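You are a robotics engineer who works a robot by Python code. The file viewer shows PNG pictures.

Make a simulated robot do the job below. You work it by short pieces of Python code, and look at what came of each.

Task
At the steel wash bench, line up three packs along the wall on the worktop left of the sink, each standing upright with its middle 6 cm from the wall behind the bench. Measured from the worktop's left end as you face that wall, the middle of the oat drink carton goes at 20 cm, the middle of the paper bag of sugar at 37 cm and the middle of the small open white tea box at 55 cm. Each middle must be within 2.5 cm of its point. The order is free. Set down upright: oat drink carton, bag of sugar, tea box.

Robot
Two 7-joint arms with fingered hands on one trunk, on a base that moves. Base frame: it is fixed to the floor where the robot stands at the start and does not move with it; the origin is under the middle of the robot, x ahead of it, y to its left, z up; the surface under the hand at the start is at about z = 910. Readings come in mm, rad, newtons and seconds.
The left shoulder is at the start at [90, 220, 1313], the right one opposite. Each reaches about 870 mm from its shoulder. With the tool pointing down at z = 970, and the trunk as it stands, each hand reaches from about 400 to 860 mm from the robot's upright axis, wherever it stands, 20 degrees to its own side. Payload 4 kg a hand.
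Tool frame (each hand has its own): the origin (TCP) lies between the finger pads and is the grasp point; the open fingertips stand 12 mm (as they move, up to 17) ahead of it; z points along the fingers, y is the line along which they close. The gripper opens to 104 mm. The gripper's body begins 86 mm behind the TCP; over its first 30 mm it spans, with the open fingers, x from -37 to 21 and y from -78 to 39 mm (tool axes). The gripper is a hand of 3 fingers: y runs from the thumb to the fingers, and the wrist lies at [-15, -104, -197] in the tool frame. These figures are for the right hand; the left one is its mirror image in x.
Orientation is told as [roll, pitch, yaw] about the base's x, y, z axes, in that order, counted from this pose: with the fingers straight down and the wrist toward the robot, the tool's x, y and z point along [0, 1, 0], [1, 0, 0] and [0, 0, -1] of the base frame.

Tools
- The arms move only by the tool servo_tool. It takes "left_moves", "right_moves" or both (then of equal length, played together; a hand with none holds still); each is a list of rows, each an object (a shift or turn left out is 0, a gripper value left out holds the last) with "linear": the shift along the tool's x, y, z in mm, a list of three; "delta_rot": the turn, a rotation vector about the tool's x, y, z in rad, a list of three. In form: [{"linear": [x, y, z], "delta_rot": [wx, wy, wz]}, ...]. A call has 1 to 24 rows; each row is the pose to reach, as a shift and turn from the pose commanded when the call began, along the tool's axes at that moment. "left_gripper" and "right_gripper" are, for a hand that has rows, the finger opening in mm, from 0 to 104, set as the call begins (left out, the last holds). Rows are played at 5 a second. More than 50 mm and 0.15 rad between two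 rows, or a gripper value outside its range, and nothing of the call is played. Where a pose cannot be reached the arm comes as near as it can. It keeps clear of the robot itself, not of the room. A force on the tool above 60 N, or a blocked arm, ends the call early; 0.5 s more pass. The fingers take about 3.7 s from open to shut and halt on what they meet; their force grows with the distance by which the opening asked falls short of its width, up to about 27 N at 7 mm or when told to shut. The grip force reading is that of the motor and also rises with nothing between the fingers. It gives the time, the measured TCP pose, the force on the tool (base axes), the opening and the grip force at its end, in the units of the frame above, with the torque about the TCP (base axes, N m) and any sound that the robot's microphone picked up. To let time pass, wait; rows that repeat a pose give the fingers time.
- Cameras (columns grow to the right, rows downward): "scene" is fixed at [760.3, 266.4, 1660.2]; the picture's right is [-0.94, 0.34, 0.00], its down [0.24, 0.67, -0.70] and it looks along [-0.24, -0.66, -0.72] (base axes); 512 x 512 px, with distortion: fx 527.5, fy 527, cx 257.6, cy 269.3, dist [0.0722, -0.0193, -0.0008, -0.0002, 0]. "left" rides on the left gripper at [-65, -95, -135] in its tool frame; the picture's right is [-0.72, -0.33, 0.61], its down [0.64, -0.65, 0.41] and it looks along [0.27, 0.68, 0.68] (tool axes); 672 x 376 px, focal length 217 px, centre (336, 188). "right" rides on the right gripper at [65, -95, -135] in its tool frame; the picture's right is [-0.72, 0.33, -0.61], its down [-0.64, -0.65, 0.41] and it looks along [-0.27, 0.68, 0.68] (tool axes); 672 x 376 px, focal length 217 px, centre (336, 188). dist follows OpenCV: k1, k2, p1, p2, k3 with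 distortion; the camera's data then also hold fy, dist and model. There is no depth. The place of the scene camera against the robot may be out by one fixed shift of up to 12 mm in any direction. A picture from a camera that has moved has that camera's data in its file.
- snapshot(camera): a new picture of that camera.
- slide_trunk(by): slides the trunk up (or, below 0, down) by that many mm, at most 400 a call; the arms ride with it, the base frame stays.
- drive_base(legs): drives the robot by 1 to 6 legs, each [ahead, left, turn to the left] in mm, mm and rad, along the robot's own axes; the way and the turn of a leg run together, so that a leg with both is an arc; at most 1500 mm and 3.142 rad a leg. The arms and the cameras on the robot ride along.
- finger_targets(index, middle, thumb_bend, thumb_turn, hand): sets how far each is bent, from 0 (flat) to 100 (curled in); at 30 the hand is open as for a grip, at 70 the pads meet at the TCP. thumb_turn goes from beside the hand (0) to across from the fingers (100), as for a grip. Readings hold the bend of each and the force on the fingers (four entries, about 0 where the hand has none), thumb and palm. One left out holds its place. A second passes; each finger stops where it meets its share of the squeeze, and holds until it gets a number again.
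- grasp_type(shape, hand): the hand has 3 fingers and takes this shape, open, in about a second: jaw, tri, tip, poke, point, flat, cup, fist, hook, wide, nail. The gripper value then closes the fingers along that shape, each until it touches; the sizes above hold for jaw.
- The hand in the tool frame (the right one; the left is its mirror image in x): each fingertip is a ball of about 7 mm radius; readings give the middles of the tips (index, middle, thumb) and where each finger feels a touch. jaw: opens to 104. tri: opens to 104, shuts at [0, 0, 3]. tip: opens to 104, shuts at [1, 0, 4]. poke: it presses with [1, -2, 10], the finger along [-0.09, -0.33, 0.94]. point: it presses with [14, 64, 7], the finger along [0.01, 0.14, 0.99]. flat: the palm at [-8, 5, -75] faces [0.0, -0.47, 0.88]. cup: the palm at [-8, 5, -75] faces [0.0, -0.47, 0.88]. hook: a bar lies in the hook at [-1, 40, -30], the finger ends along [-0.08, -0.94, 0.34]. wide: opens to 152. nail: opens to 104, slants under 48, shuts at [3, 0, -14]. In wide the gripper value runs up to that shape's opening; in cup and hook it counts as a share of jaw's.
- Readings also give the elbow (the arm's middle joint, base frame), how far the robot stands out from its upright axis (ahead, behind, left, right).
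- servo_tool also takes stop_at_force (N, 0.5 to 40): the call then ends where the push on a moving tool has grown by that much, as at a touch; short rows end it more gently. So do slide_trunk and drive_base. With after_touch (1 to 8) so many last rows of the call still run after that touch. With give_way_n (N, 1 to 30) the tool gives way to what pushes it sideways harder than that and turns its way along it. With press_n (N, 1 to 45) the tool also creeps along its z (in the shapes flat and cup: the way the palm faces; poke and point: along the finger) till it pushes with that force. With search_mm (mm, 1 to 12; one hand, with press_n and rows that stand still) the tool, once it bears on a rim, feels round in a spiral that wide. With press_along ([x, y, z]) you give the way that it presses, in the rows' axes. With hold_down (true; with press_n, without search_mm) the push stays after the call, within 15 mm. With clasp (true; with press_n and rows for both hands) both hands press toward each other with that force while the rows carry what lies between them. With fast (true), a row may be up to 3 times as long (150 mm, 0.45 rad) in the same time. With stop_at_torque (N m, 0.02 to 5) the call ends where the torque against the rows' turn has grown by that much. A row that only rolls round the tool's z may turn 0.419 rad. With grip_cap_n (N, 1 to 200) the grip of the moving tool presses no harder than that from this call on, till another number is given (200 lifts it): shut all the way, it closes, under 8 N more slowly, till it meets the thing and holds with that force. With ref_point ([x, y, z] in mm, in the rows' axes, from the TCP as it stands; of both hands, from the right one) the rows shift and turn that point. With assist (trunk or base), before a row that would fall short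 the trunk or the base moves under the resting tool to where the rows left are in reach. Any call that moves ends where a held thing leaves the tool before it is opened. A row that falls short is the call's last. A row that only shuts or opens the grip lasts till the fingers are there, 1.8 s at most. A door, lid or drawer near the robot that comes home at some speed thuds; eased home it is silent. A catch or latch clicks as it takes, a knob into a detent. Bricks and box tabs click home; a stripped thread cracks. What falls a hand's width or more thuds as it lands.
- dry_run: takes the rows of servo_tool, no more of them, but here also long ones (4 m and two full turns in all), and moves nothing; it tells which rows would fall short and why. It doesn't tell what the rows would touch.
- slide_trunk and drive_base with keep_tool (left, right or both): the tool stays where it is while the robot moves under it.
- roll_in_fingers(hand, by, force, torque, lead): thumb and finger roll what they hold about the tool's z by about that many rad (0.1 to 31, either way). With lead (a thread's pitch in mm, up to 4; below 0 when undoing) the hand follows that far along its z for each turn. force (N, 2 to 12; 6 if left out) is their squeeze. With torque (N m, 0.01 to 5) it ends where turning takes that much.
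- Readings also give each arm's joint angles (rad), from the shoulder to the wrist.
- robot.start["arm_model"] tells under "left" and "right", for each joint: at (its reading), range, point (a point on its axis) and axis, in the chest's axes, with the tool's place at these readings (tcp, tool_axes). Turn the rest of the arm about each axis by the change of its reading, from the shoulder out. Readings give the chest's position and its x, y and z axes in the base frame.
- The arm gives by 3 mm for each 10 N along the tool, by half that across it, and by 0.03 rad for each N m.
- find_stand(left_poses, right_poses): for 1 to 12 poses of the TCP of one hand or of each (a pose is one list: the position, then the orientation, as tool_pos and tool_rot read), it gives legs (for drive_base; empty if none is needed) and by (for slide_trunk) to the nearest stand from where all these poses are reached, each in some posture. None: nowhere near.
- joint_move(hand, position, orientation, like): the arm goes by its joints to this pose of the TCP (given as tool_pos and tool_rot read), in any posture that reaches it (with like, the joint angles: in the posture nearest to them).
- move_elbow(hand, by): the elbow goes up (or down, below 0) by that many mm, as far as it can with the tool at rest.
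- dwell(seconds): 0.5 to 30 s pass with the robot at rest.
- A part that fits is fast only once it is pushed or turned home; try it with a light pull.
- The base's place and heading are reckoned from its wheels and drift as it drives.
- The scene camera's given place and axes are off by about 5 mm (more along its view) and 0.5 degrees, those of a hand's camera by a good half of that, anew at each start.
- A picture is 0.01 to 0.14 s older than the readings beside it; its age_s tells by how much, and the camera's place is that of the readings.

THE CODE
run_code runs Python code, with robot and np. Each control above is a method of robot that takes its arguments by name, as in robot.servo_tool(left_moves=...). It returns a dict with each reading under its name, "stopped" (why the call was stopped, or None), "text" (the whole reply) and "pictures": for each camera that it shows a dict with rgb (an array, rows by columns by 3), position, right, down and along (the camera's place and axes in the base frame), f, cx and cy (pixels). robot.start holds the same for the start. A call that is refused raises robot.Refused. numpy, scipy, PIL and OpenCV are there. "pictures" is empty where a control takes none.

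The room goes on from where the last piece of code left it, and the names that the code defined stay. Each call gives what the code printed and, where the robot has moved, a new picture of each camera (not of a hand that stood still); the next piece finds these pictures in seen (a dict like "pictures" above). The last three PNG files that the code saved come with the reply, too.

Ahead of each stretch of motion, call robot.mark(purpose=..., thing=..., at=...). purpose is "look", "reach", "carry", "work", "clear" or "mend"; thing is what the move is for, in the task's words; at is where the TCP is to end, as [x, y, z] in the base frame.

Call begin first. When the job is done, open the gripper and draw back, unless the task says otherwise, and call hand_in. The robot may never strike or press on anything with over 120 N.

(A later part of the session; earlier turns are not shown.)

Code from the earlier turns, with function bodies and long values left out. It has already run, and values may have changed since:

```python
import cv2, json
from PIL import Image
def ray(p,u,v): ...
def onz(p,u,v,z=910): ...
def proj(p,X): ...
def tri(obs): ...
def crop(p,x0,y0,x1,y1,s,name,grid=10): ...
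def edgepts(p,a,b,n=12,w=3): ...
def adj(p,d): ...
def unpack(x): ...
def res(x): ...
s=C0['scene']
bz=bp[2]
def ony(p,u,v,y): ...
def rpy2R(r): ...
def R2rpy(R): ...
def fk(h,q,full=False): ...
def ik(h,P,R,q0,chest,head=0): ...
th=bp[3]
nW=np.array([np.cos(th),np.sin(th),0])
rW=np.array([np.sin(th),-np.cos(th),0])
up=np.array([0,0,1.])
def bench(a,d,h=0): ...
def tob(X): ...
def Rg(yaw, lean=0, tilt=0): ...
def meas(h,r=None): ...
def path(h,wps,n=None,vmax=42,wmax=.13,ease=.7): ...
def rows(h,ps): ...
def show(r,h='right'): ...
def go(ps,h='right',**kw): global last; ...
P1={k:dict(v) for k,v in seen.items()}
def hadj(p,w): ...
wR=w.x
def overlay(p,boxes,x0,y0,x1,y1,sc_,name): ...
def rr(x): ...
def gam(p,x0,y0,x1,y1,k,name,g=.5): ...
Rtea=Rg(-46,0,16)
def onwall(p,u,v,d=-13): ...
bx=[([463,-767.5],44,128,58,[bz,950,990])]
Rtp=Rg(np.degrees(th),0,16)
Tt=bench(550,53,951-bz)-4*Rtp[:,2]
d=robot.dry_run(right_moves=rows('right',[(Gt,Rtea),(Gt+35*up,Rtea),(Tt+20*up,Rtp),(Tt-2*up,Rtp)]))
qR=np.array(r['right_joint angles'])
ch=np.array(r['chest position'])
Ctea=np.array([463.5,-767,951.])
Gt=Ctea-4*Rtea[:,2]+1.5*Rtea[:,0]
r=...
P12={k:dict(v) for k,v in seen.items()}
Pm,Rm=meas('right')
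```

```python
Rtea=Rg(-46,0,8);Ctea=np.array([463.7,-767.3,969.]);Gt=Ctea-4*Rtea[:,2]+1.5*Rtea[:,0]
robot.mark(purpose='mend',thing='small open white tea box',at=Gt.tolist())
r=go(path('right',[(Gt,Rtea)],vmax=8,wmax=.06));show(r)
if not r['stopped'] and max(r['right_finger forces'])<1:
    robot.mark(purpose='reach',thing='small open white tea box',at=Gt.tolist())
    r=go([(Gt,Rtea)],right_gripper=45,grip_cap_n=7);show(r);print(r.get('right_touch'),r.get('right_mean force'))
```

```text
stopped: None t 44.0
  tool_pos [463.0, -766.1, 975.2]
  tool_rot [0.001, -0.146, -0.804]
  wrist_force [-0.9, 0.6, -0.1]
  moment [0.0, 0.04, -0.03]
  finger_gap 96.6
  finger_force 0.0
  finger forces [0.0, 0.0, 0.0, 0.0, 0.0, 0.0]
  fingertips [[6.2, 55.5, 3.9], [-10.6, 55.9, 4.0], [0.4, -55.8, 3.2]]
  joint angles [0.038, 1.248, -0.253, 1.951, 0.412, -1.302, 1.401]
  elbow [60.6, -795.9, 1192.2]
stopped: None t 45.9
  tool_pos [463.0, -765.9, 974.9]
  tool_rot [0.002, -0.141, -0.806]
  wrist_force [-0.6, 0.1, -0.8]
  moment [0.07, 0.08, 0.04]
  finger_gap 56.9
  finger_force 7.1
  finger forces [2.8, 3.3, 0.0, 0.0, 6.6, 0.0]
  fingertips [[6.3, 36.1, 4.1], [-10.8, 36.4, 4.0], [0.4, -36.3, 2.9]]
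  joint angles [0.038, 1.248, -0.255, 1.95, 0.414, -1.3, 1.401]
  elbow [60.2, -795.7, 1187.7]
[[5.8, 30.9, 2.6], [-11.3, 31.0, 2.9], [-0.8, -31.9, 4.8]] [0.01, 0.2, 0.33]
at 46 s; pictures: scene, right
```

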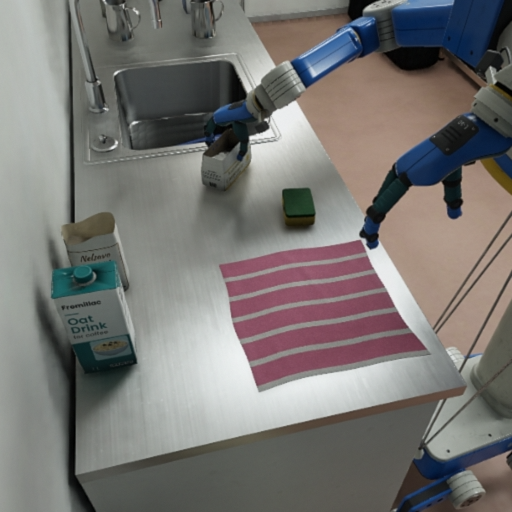

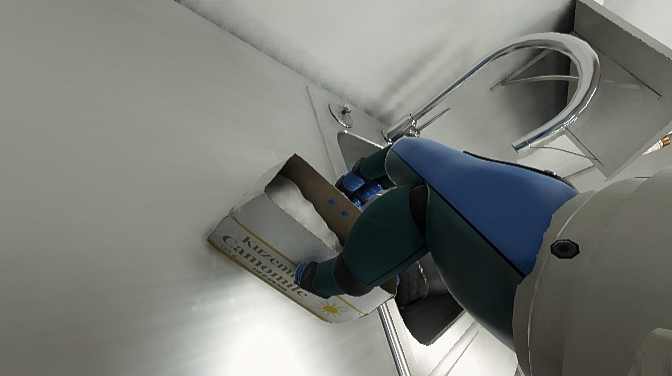

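```python
P13={k:dict(v) for k,v in seen.items()};r13=r
Rtp=Rg(np.degrees(th),0,8)
Tt=bench(550,58,969-bz)-4*Rtp[:,2]+1.5*Rtp[:,0]
d=robot.dry_run(right_moves=rows('right',[(Gt+30*up,Rtea),(Tt+20*up,Rtp),(Tt-2*up,Rtp)]));print(d['text'])
qR=np.array(r['right_joint angles']);ch=np.array(r['chest position'])
for dz in(0,-40,-80,-120):
    q,e=ik('right',Tt,Rtp,qR,ch+dz*up,.005);print(dz,round(e,1),q)
Pm,Rm=meas('right')
x0,y0,k=192,95,14
a=np.array(Image.fromarray(((P13['scene']['rgb'][y0:y0+65,x0:x0+65]/255.)**.6*255).astype(np.uint8)).resize((65*k,65*k),Image.BICUBIC))
for y in(40,50,60,70):
    q=[tuple(((proj(s,Pm+Rm@[-11,y,z])+[.8,0]-[x0,y0]+.5)*k).astype(int).tolist()) for z in(10,-80)]
    cv2.line(a,q[0],q[1],(255,0,0),1);cv2.putText(a,str(y),q[1],0,.5,(255,255,0))
Image.fromarray(a).save('a.png')
```

```text
every row is in reach
right fingertips at the last pose, as now bent (base frame): [[808.0, -672.0, 973.0], [806.0, -688.0, 974.0], [736.0, -670.0, 964.0]]
0 4.9 [ 1.14  0.53 -0.21  0.2   0.74 -0.63 -0.21]
-40 0.4 [ 1.11  0.59 -0.29  0.39  0.75 -0.76 -0.09]
-80 0.2 [ 1.1   0.65 -0.33  0.52  0.76 -0.86 -0.01]
-120 0.2 [ 1.13  0.68 -0.33  0.58  0.76 -0.94  0.02]
at 46 s; pictures: scene, a.png
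```

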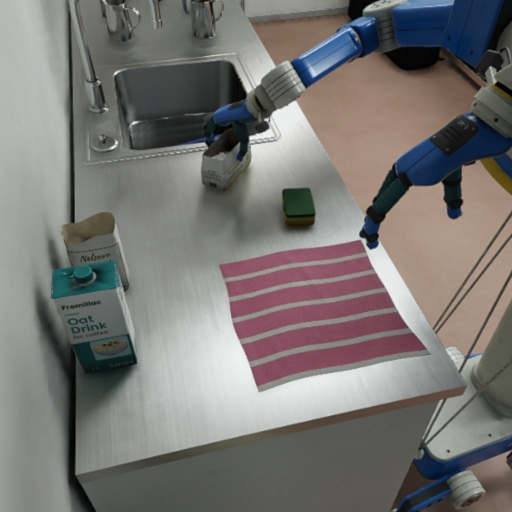

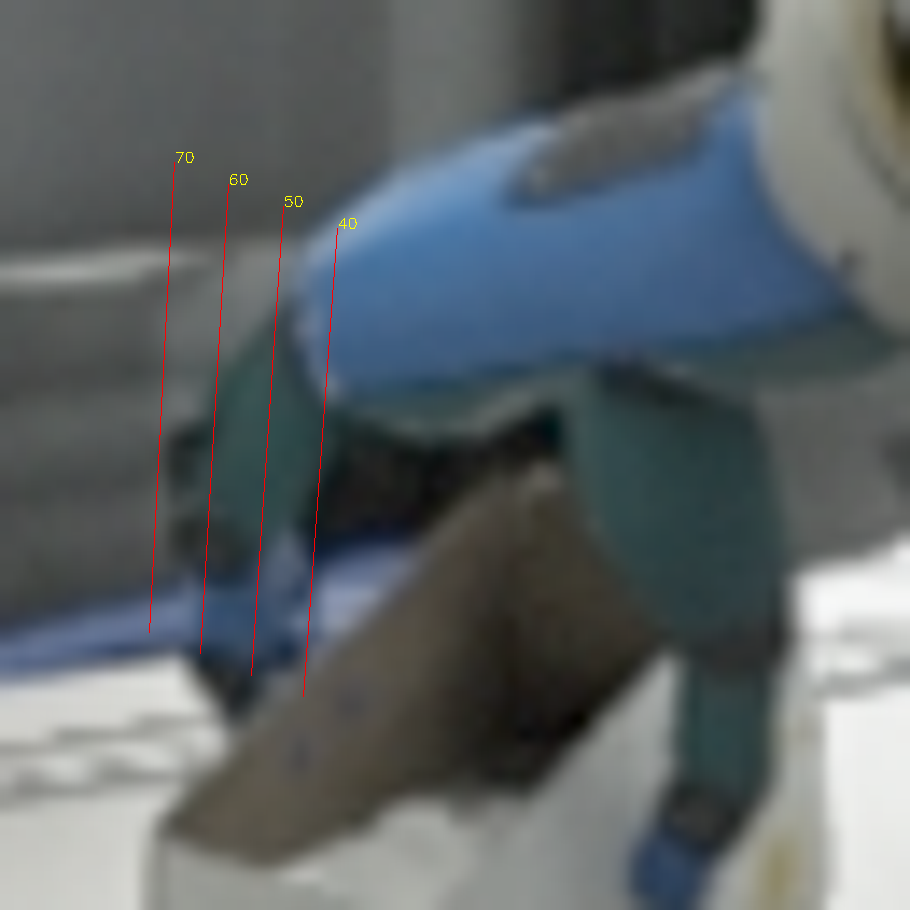

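```python
robot.mark(purpose='carry',thing='small open white tea box',at=Tt.tolist())
ps=path('right',[(Gt+26*up,Rtea),((Gt+Tt)/2+42*up,Rg(-24,0,8)),(Tt+16*up-5*nW,Rtp)],vmax=26,wmax=.08)
print(len(ps))
r=go(ps,grip_cap_n=9);print(r['text']);print(ps[-1][0])
```

```text
21
t: 51.2
left_tool_pos: [419.1, -136.0, 1243.6]
left_tool_rot: [0.0, 0.001, 0.005]
left_wrist_force: [-0.7, -0.7, 0.0]
left_moment: [0.02, 0.0, 0.0]
left_finger_gap: 103.8
left_finger_force: 0.1
left_shape: jaw
left_bend: [30.0, 30.0, 30.0, 97.0]
left_finger forces: [0.0, 0.0, 0.0, 0.0, 0.0, 0.1]
left_fingertips: [[-6.3, 57.4, 2.6], [11.1, 59.5, 4.1], [-0.9, -59.6, 1.9]]
left_joint angles: [1.33, 1.171, -0.75, 2.327, 1.285, -1.735, 1.356]
left_elbow: [255.9, 182.6, 1350.1]
right_tool_pos: [765.5, -670.7, 990.3]
right_tool_rot: [0.001, -0.137, -0.111]
right_wrist_force: [0.0, -0.2, -1.4]
right_moment: [0.04, -0.02, -0.04]
right_finger_gap: 55.9
right_finger_force: 9.2
right_shape: jaw
right_bend: [48.0, 48.0, 49.0, 100.0]
right_finger forces: [3.7, 4.4, 0.1, 0.0, 8.1, 0.0]
right_fingertips: [[6.3, 36.1, 4.1], [-10.8, 36.4, 4.0], [0.4, -36.3, 2.9]]
right_touch: [[6.0, 30.8, 2.9], [-11.6, 31.0, 3.5], [-0.1, -30.2, 4.1]]
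right_joint angles: [1.033, 0.672, -0.555, 0.559, 0.904, -0.733, 0.077]
right_elbow: [312.2, -628.2, 1210.0]
right joints allow a turn about the tool's z of: [0.698, 0.0]
trunk travel left (down, up): [-712.0, 228.0]
robot x, y, heading: [-45.5, -269.2, 0.006]
stands out: [876.0, 328.0, 522.0, 456.0]
chest position: [-45.6, -270.8, 1296.5]
chest axes: [[1.0, 0.0054, -0.0034], [-0.0054, 1.0, 0.0005], [0.0034, -0.0005, 1.0]]
[ 768.01 -674.11  988.96]
at 51 s; pictures: scene, right
```

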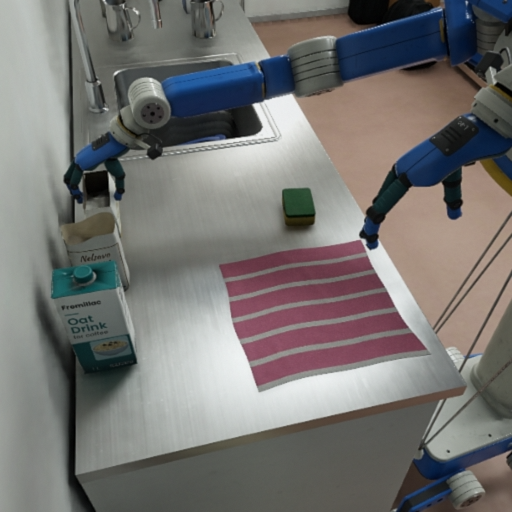

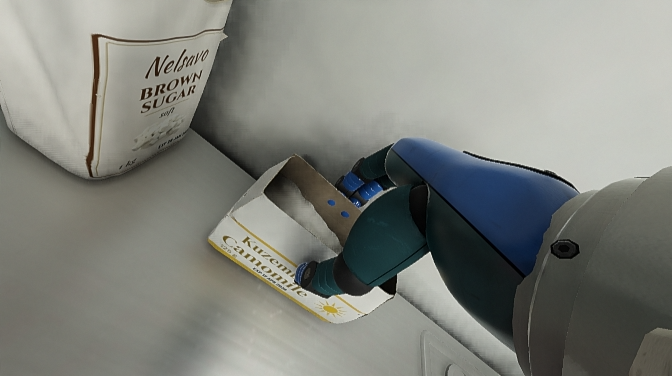

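```python
P14={k:dict(v) for k,v in seen.items()};r14=r
Pm,Rm=meas('right');Pg,Rg_=meas('right',r13)
tb=Rg_.T@(np.array([463,-767.3,bz])-Pg);cen=Pm+Rm@tb;print(tob(cen))
h14=hadj(P14['right'],wR)
print([tob(onz(h14,*q,bz))[:2].round(1) for q in edgepts(h14,(197,133),(250,175),4,4)])
x0,y0,k=50,135,10
a=np.array(Image.fromarray(((P14['scene']['rgb'][y0:y0+100,x0:x0+90]/255.)**.7*255).astype(np.uint8)).resize((90*k,100*k),Image.BICUBIC))
px=lambda X:tuple(((proj(s,X)-[x0,y0]+.5)*k).astype(int).tolist())
for d_ in(-13,0,10):
    cv2.line(a,px(bench(557,d_,70)),px(bench(557,d_,170)),(255,0,0),1);cv2.putText(a,str(d_),px(bench(557,d_,170)),0,.5,(255,255,0))
q=[px(cen+i*61*rW+j*26*nW+81*up) for i,j in[(1,1),(1,-1),(-1,-1),(-1,1)]]
for i in range(4): cv2.line(a,q[i],q[(i+1)%4],(0,255,0),1)
Image.fromarray(a).save('a.png')
```

```text
[546.43  65.68  15.4 ]
[array([401.9,   1.3]), array([423.4,   1.1]), array([446.2,   1.1]), array([470.2,   1. ])]
at 51 s; pictures: a.png
```

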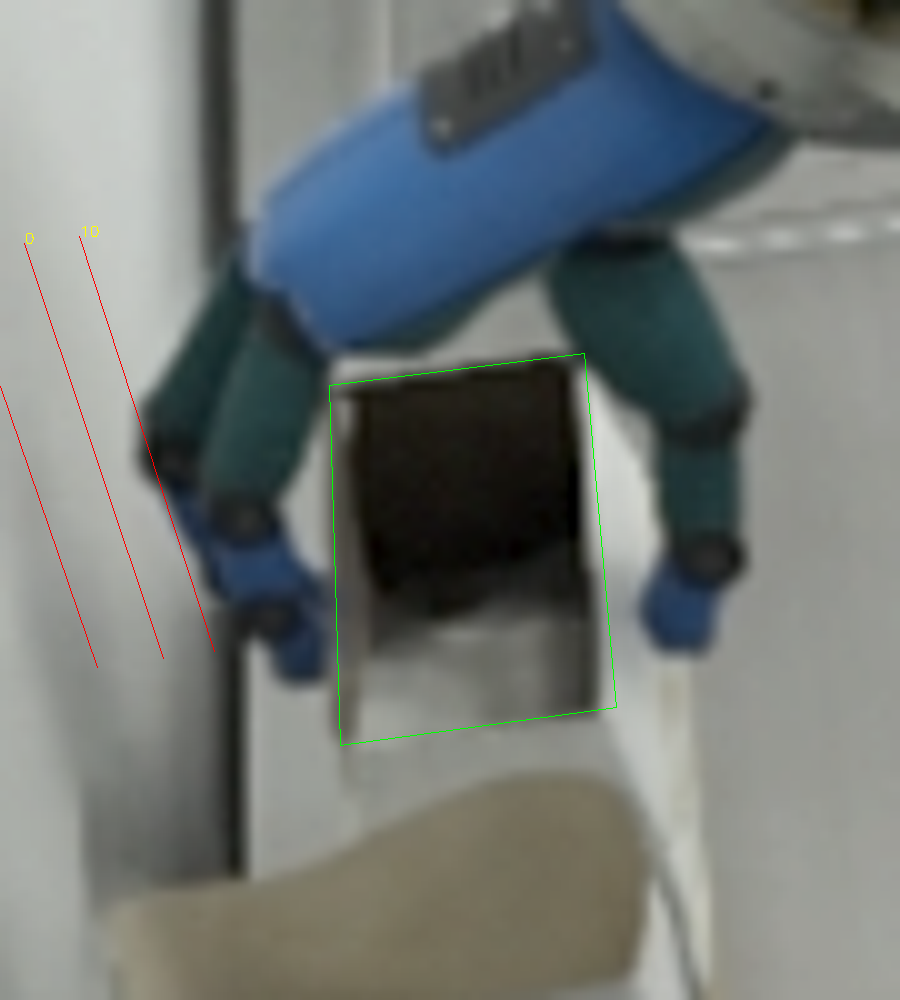

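```python
T2=Tt+3.5*nW+3*rW
robot.mark(purpose='carry',thing='small open white tea box',at=T2.tolist())
ps=[(T2+dz*up-k*nW-k/3*rW,Rtp) for dz,k in[(13,5),(9,2),(6,0),(3.5,0),(1.5,0),(0,0),(-1.5,0),(-3,0)]]
d=robot.dry_run(right_moves=rows('right',ps));print(d['text'])
if 'every row is in reach' in d['text']:
    r=go(ps,stop_at_force=2.5);show(r);print(r.get('right_touch'))
    Pm,Rm=meas('right');print(tob(Pm+Rm@tb))
```

```text
right hand would fall short: row 5, 6, 7, 8 (row 5: the arm is stretched; short by 4.0 mm and 0.0 rad; the last pose is in reach with the trunk moved by -50.0 mm; with assist the robot looks for a place from which the rows are in reach)
right fingertips at the last pose, as now bent (base frame): [[811.0, -675.0, 973.0], [809.0, -692.0, 973.0], [739.0, -673.0, 963.0]]
at 51 s; pictures: scene
```

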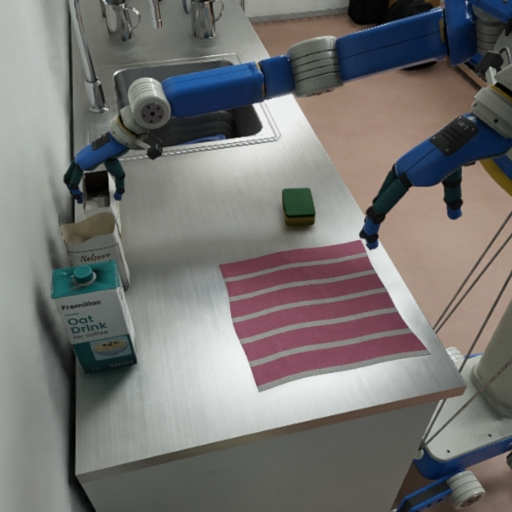

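```python
ps=[(T2+dz*up-k*nW-k/3*rW,Rtp) for dz,k in[(14.5,5),(13,2),(12,0)]]
r=go(ps);show(r)
Pm,Rm=meas('right');c=tob(Pm+Rm@tb);print(c)
if not r['stopped'] and abs(r['right_wrist_force'][0])<2:
    r=robot.slide_trunk(by=-float(c[2]+1.5),stop_at_force=2.5);last=r
    cmd={h:meas(h) for h in('left','right')};show(r)
    Pm,Rm=meas('right');print(tob(Pm+Rm@tb))
```

```text
stopped: None t 52.3
  tool_pos [775.2, -675.1, 986.4]
  tool_rot [0.001, -0.137, -0.111]
  wrist_force [0.2, 0.6, -1.7]
  moment [0.01, 0.0, 0.0]
  finger_gap 55.9
  finger_force 8.4
  finger forces [3.7, 4.4, 0.0, 0.1, 8.1, 0.0]
  fingertips [[6.3, 36.1, 4.1], [-10.8, 36.4, 4.0], [0.4, -36.3, 2.9]]
  joint angles [1.157, 0.579, -0.515, 0.25, 0.993, -0.648, -0.143]
  elbow [339.1, -590.7, 1232.9]
[549.71  55.55  11.5 ]
stopped: None t 53.7
  tool_pos [775.6, -676.7, 974.5]
  tool_rot [-0.001, -0.137, -0.111]
  wrist_force [1.2, -0.1, 0.7]
  moment [0.01, 0.05, 0.01]
  finger_gap 55.9
  finger_force 8.8
  finger forces [3.9, 4.8, 0.1, 0.1, 8.3, 0.0]
  fingertips [[6.3, 36.1, 4.1], [-10.8, 36.4, 4.0], [0.4, -36.3, 2.9]]
  joint angles [1.155, 0.581, -0.522, 0.253, 0.997, -0.649, -0.138]
  elbow [336.4, -589.8, 1221.5]
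[551.39  54.98  -0.4 ]
at 54 s; pictures: scene, right, left
```

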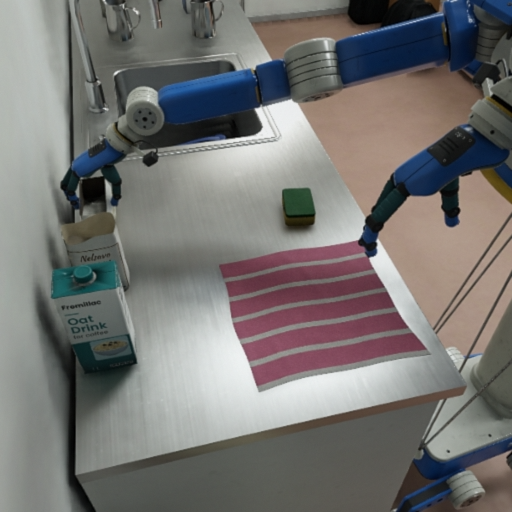

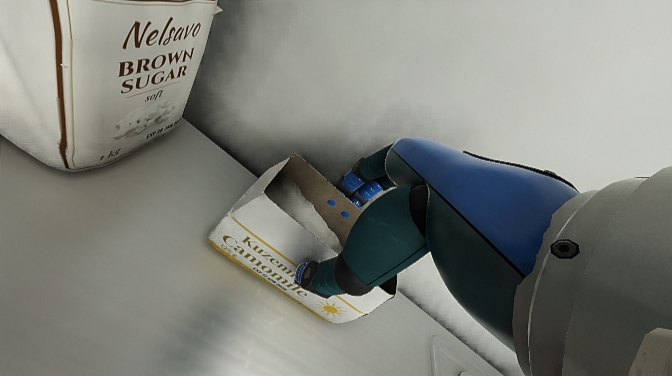

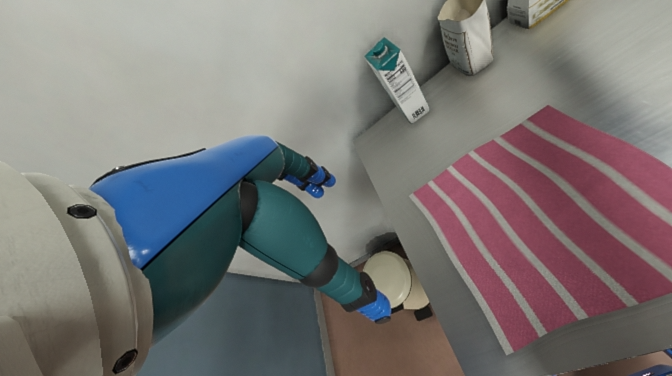

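```python
Pn,Rn=cmd['right'];end=Pn+190*up-250*nW
robot.mark(purpose='clear',thing='small open white tea box',at=end.tolist())
r=go([(Pn,Rn)],right_gripper=78);show(r)
if max(r['right_finger forces'])<1:
    r=go([(Pn+dz*up-k*nW,Rn) for dz,k in[(6,0),(20,0),(38,0),(56,3)]]);show(r)
    r=go(path('right',[(end,Rn)],vmax=38),right_gripper=100);show(r)
```

```text
stopped: None t 54.8
  tool_pos [775.1, -675.7, 973.9]
  tool_rot [0.001, -0.137, -0.111]
  wrist_force [0.0, 0.2, 0.6]
  moment [-0.01, -0.02, 0.0]
  finger_gap 79.6
  finger_force 0.1
  finger forces [0.0, 0.0, 0.0, 0.0, 0.0, 0.0]
  fingertips [[6.1, 46.4, 4.2], [-10.7, 45.7, 3.6], [-0.8, -47.7, 2.7]]
  joint angles [1.154, 0.581, -0.522, 0.253, 0.997, -0.649, -0.138]
  elbow [336.3, -590.8, 1221.4]
stopped: None t 56.1
  tool_pos [768.7, -676.0, 1029.9]
  tool_rot [-0.001, -0.137, -0.113]
  wrist_force [-0.3, -0.8, 0.6]
  moment [0.0, 0.01, 0.02]
  finger_gap 79.5
  finger_force 0.1
  finger forces [0.0, 0.1, 0.1, 0.0, 0.0, 0.0]
  fingertips [[6.1, 46.4, 4.2], [-10.7, 45.7, 3.6], [0.1, -47.3, 3.2]]
  joint angles [1.075, 0.726, -0.546, 0.628, 0.902, -0.833, 0.101]
  elbow [315.5, -639.3, 1216.8]
stopped: None t 59.3
  tool_pos [525.0, -647.0, 1163.8]
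  tool_rot [0.001, -0.137, -0.113]
  wrist_force [0.5, 0.5, -0.6]
  moment [0.02, 0.03, 0.01]
  finger_gap 96.8
  finger_force 0.0
  finger forces [0.0, 0.0, 0.0, 0.1, 0.0, 0.0]
  fingertips [[6.1, 57.4, 3.2], [-10.8, 57.4, 3.3], [-0.9, -57.9, 1.4]]
  joint angles [0.478, 1.454, -0.213, 2.005, 1.077, -1.232, 0.759]
  elbow [120.6, -802.0, 1266.5]
at 59 s; pictures: scene, right
```

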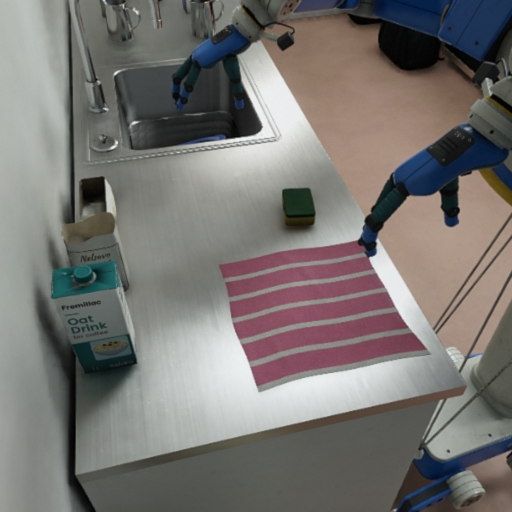

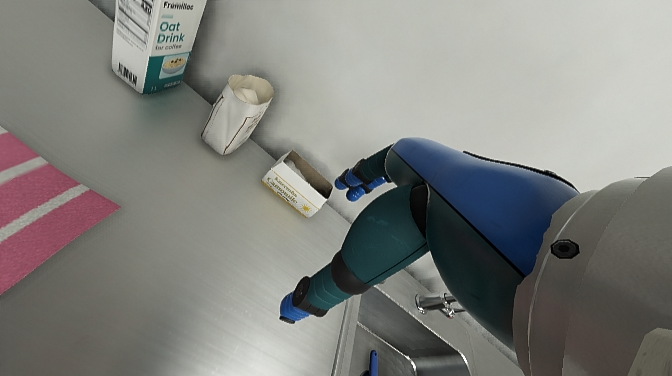

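```python
PF={k:dict(v) for k,v in seen.items()}
hF=hadj(PF['right'],wR);ya=np.degrees(th)
bx=[(bench(198,57),ya,89,58,[bz,1100]),(bench(370,55),ya,84,58,[bz,1052]),(bench(550,55),ya+90,128,58,[bz,990])]
overlay(hF,bx,100,0,345,230,4,'a.png')
overlay(dict(s,rgb=PF['scene']['rgb']),bx,40,165,160,385,5,'b.png')
print('tea front corners',tob(onz(hF,261,181,bz)),tob(onz(hF,307,218,bz)))
print('carton corners',tob(onz(hF,112,69,bz)),tob(onz(hF,141,95,bz)),tob(onz(hF,182,84,bz)))
print('back edge',[tob(onz(hF,*q,bz))[:2].round(1) for q in edgepts(hF,(190,87),(208,102),2,4)])
dif=np.abs(PF['scene']['rgb'].astype(int)-P1['scene']['rgb']).clip(0,85)*3
Image.fromarray(dif.astype(np.uint8)).save('c.png')
```

```text
tea front corners [488.9   85.67   0.  ] [623.44  85.49  -0.  ]
carton corners [176.39 100.2    0.  ] [234.14 105.52   0.  ] [235.4   12.68   0.  ]
back edge [array([246.5,   3.3]), array([290.6,   2.9])]
at 59 s; pictures: a.png, b.png, c.png
```

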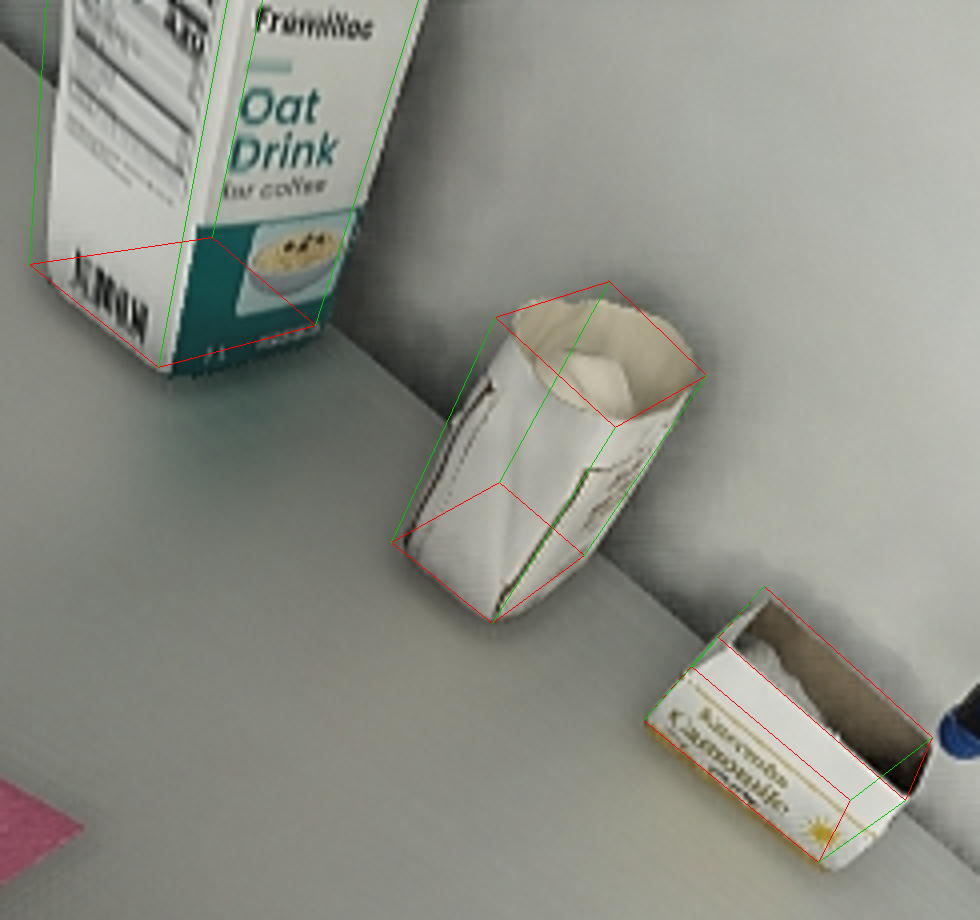

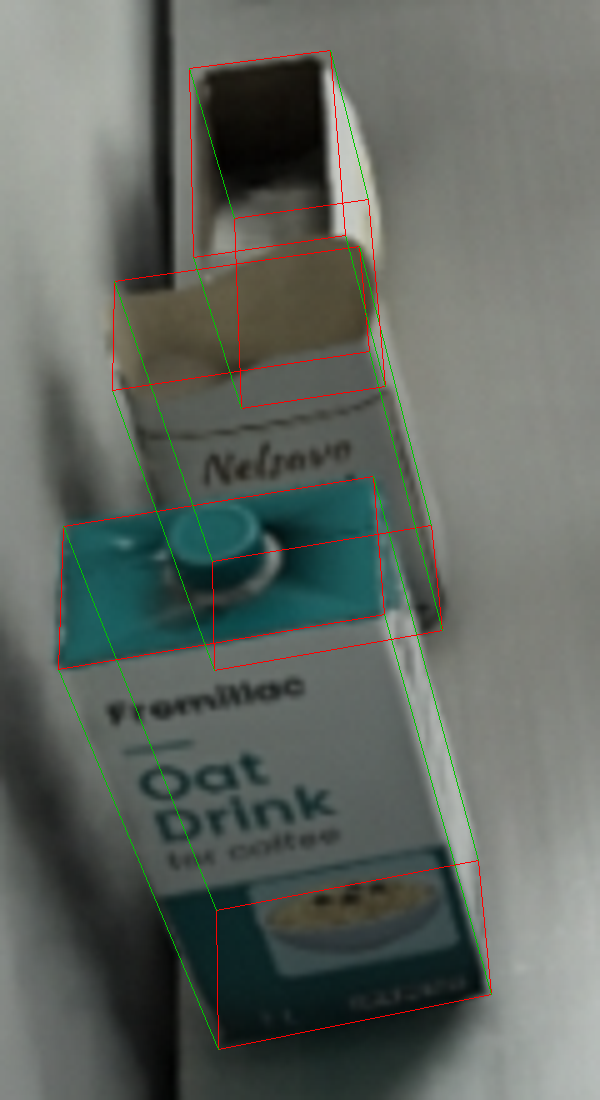

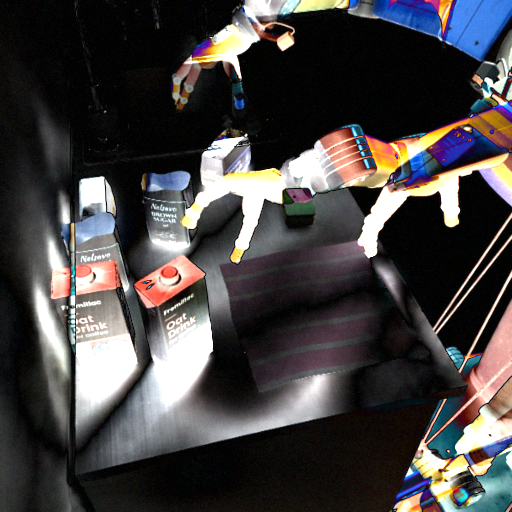

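Request:
hand_in()

```text
Handed in.
```

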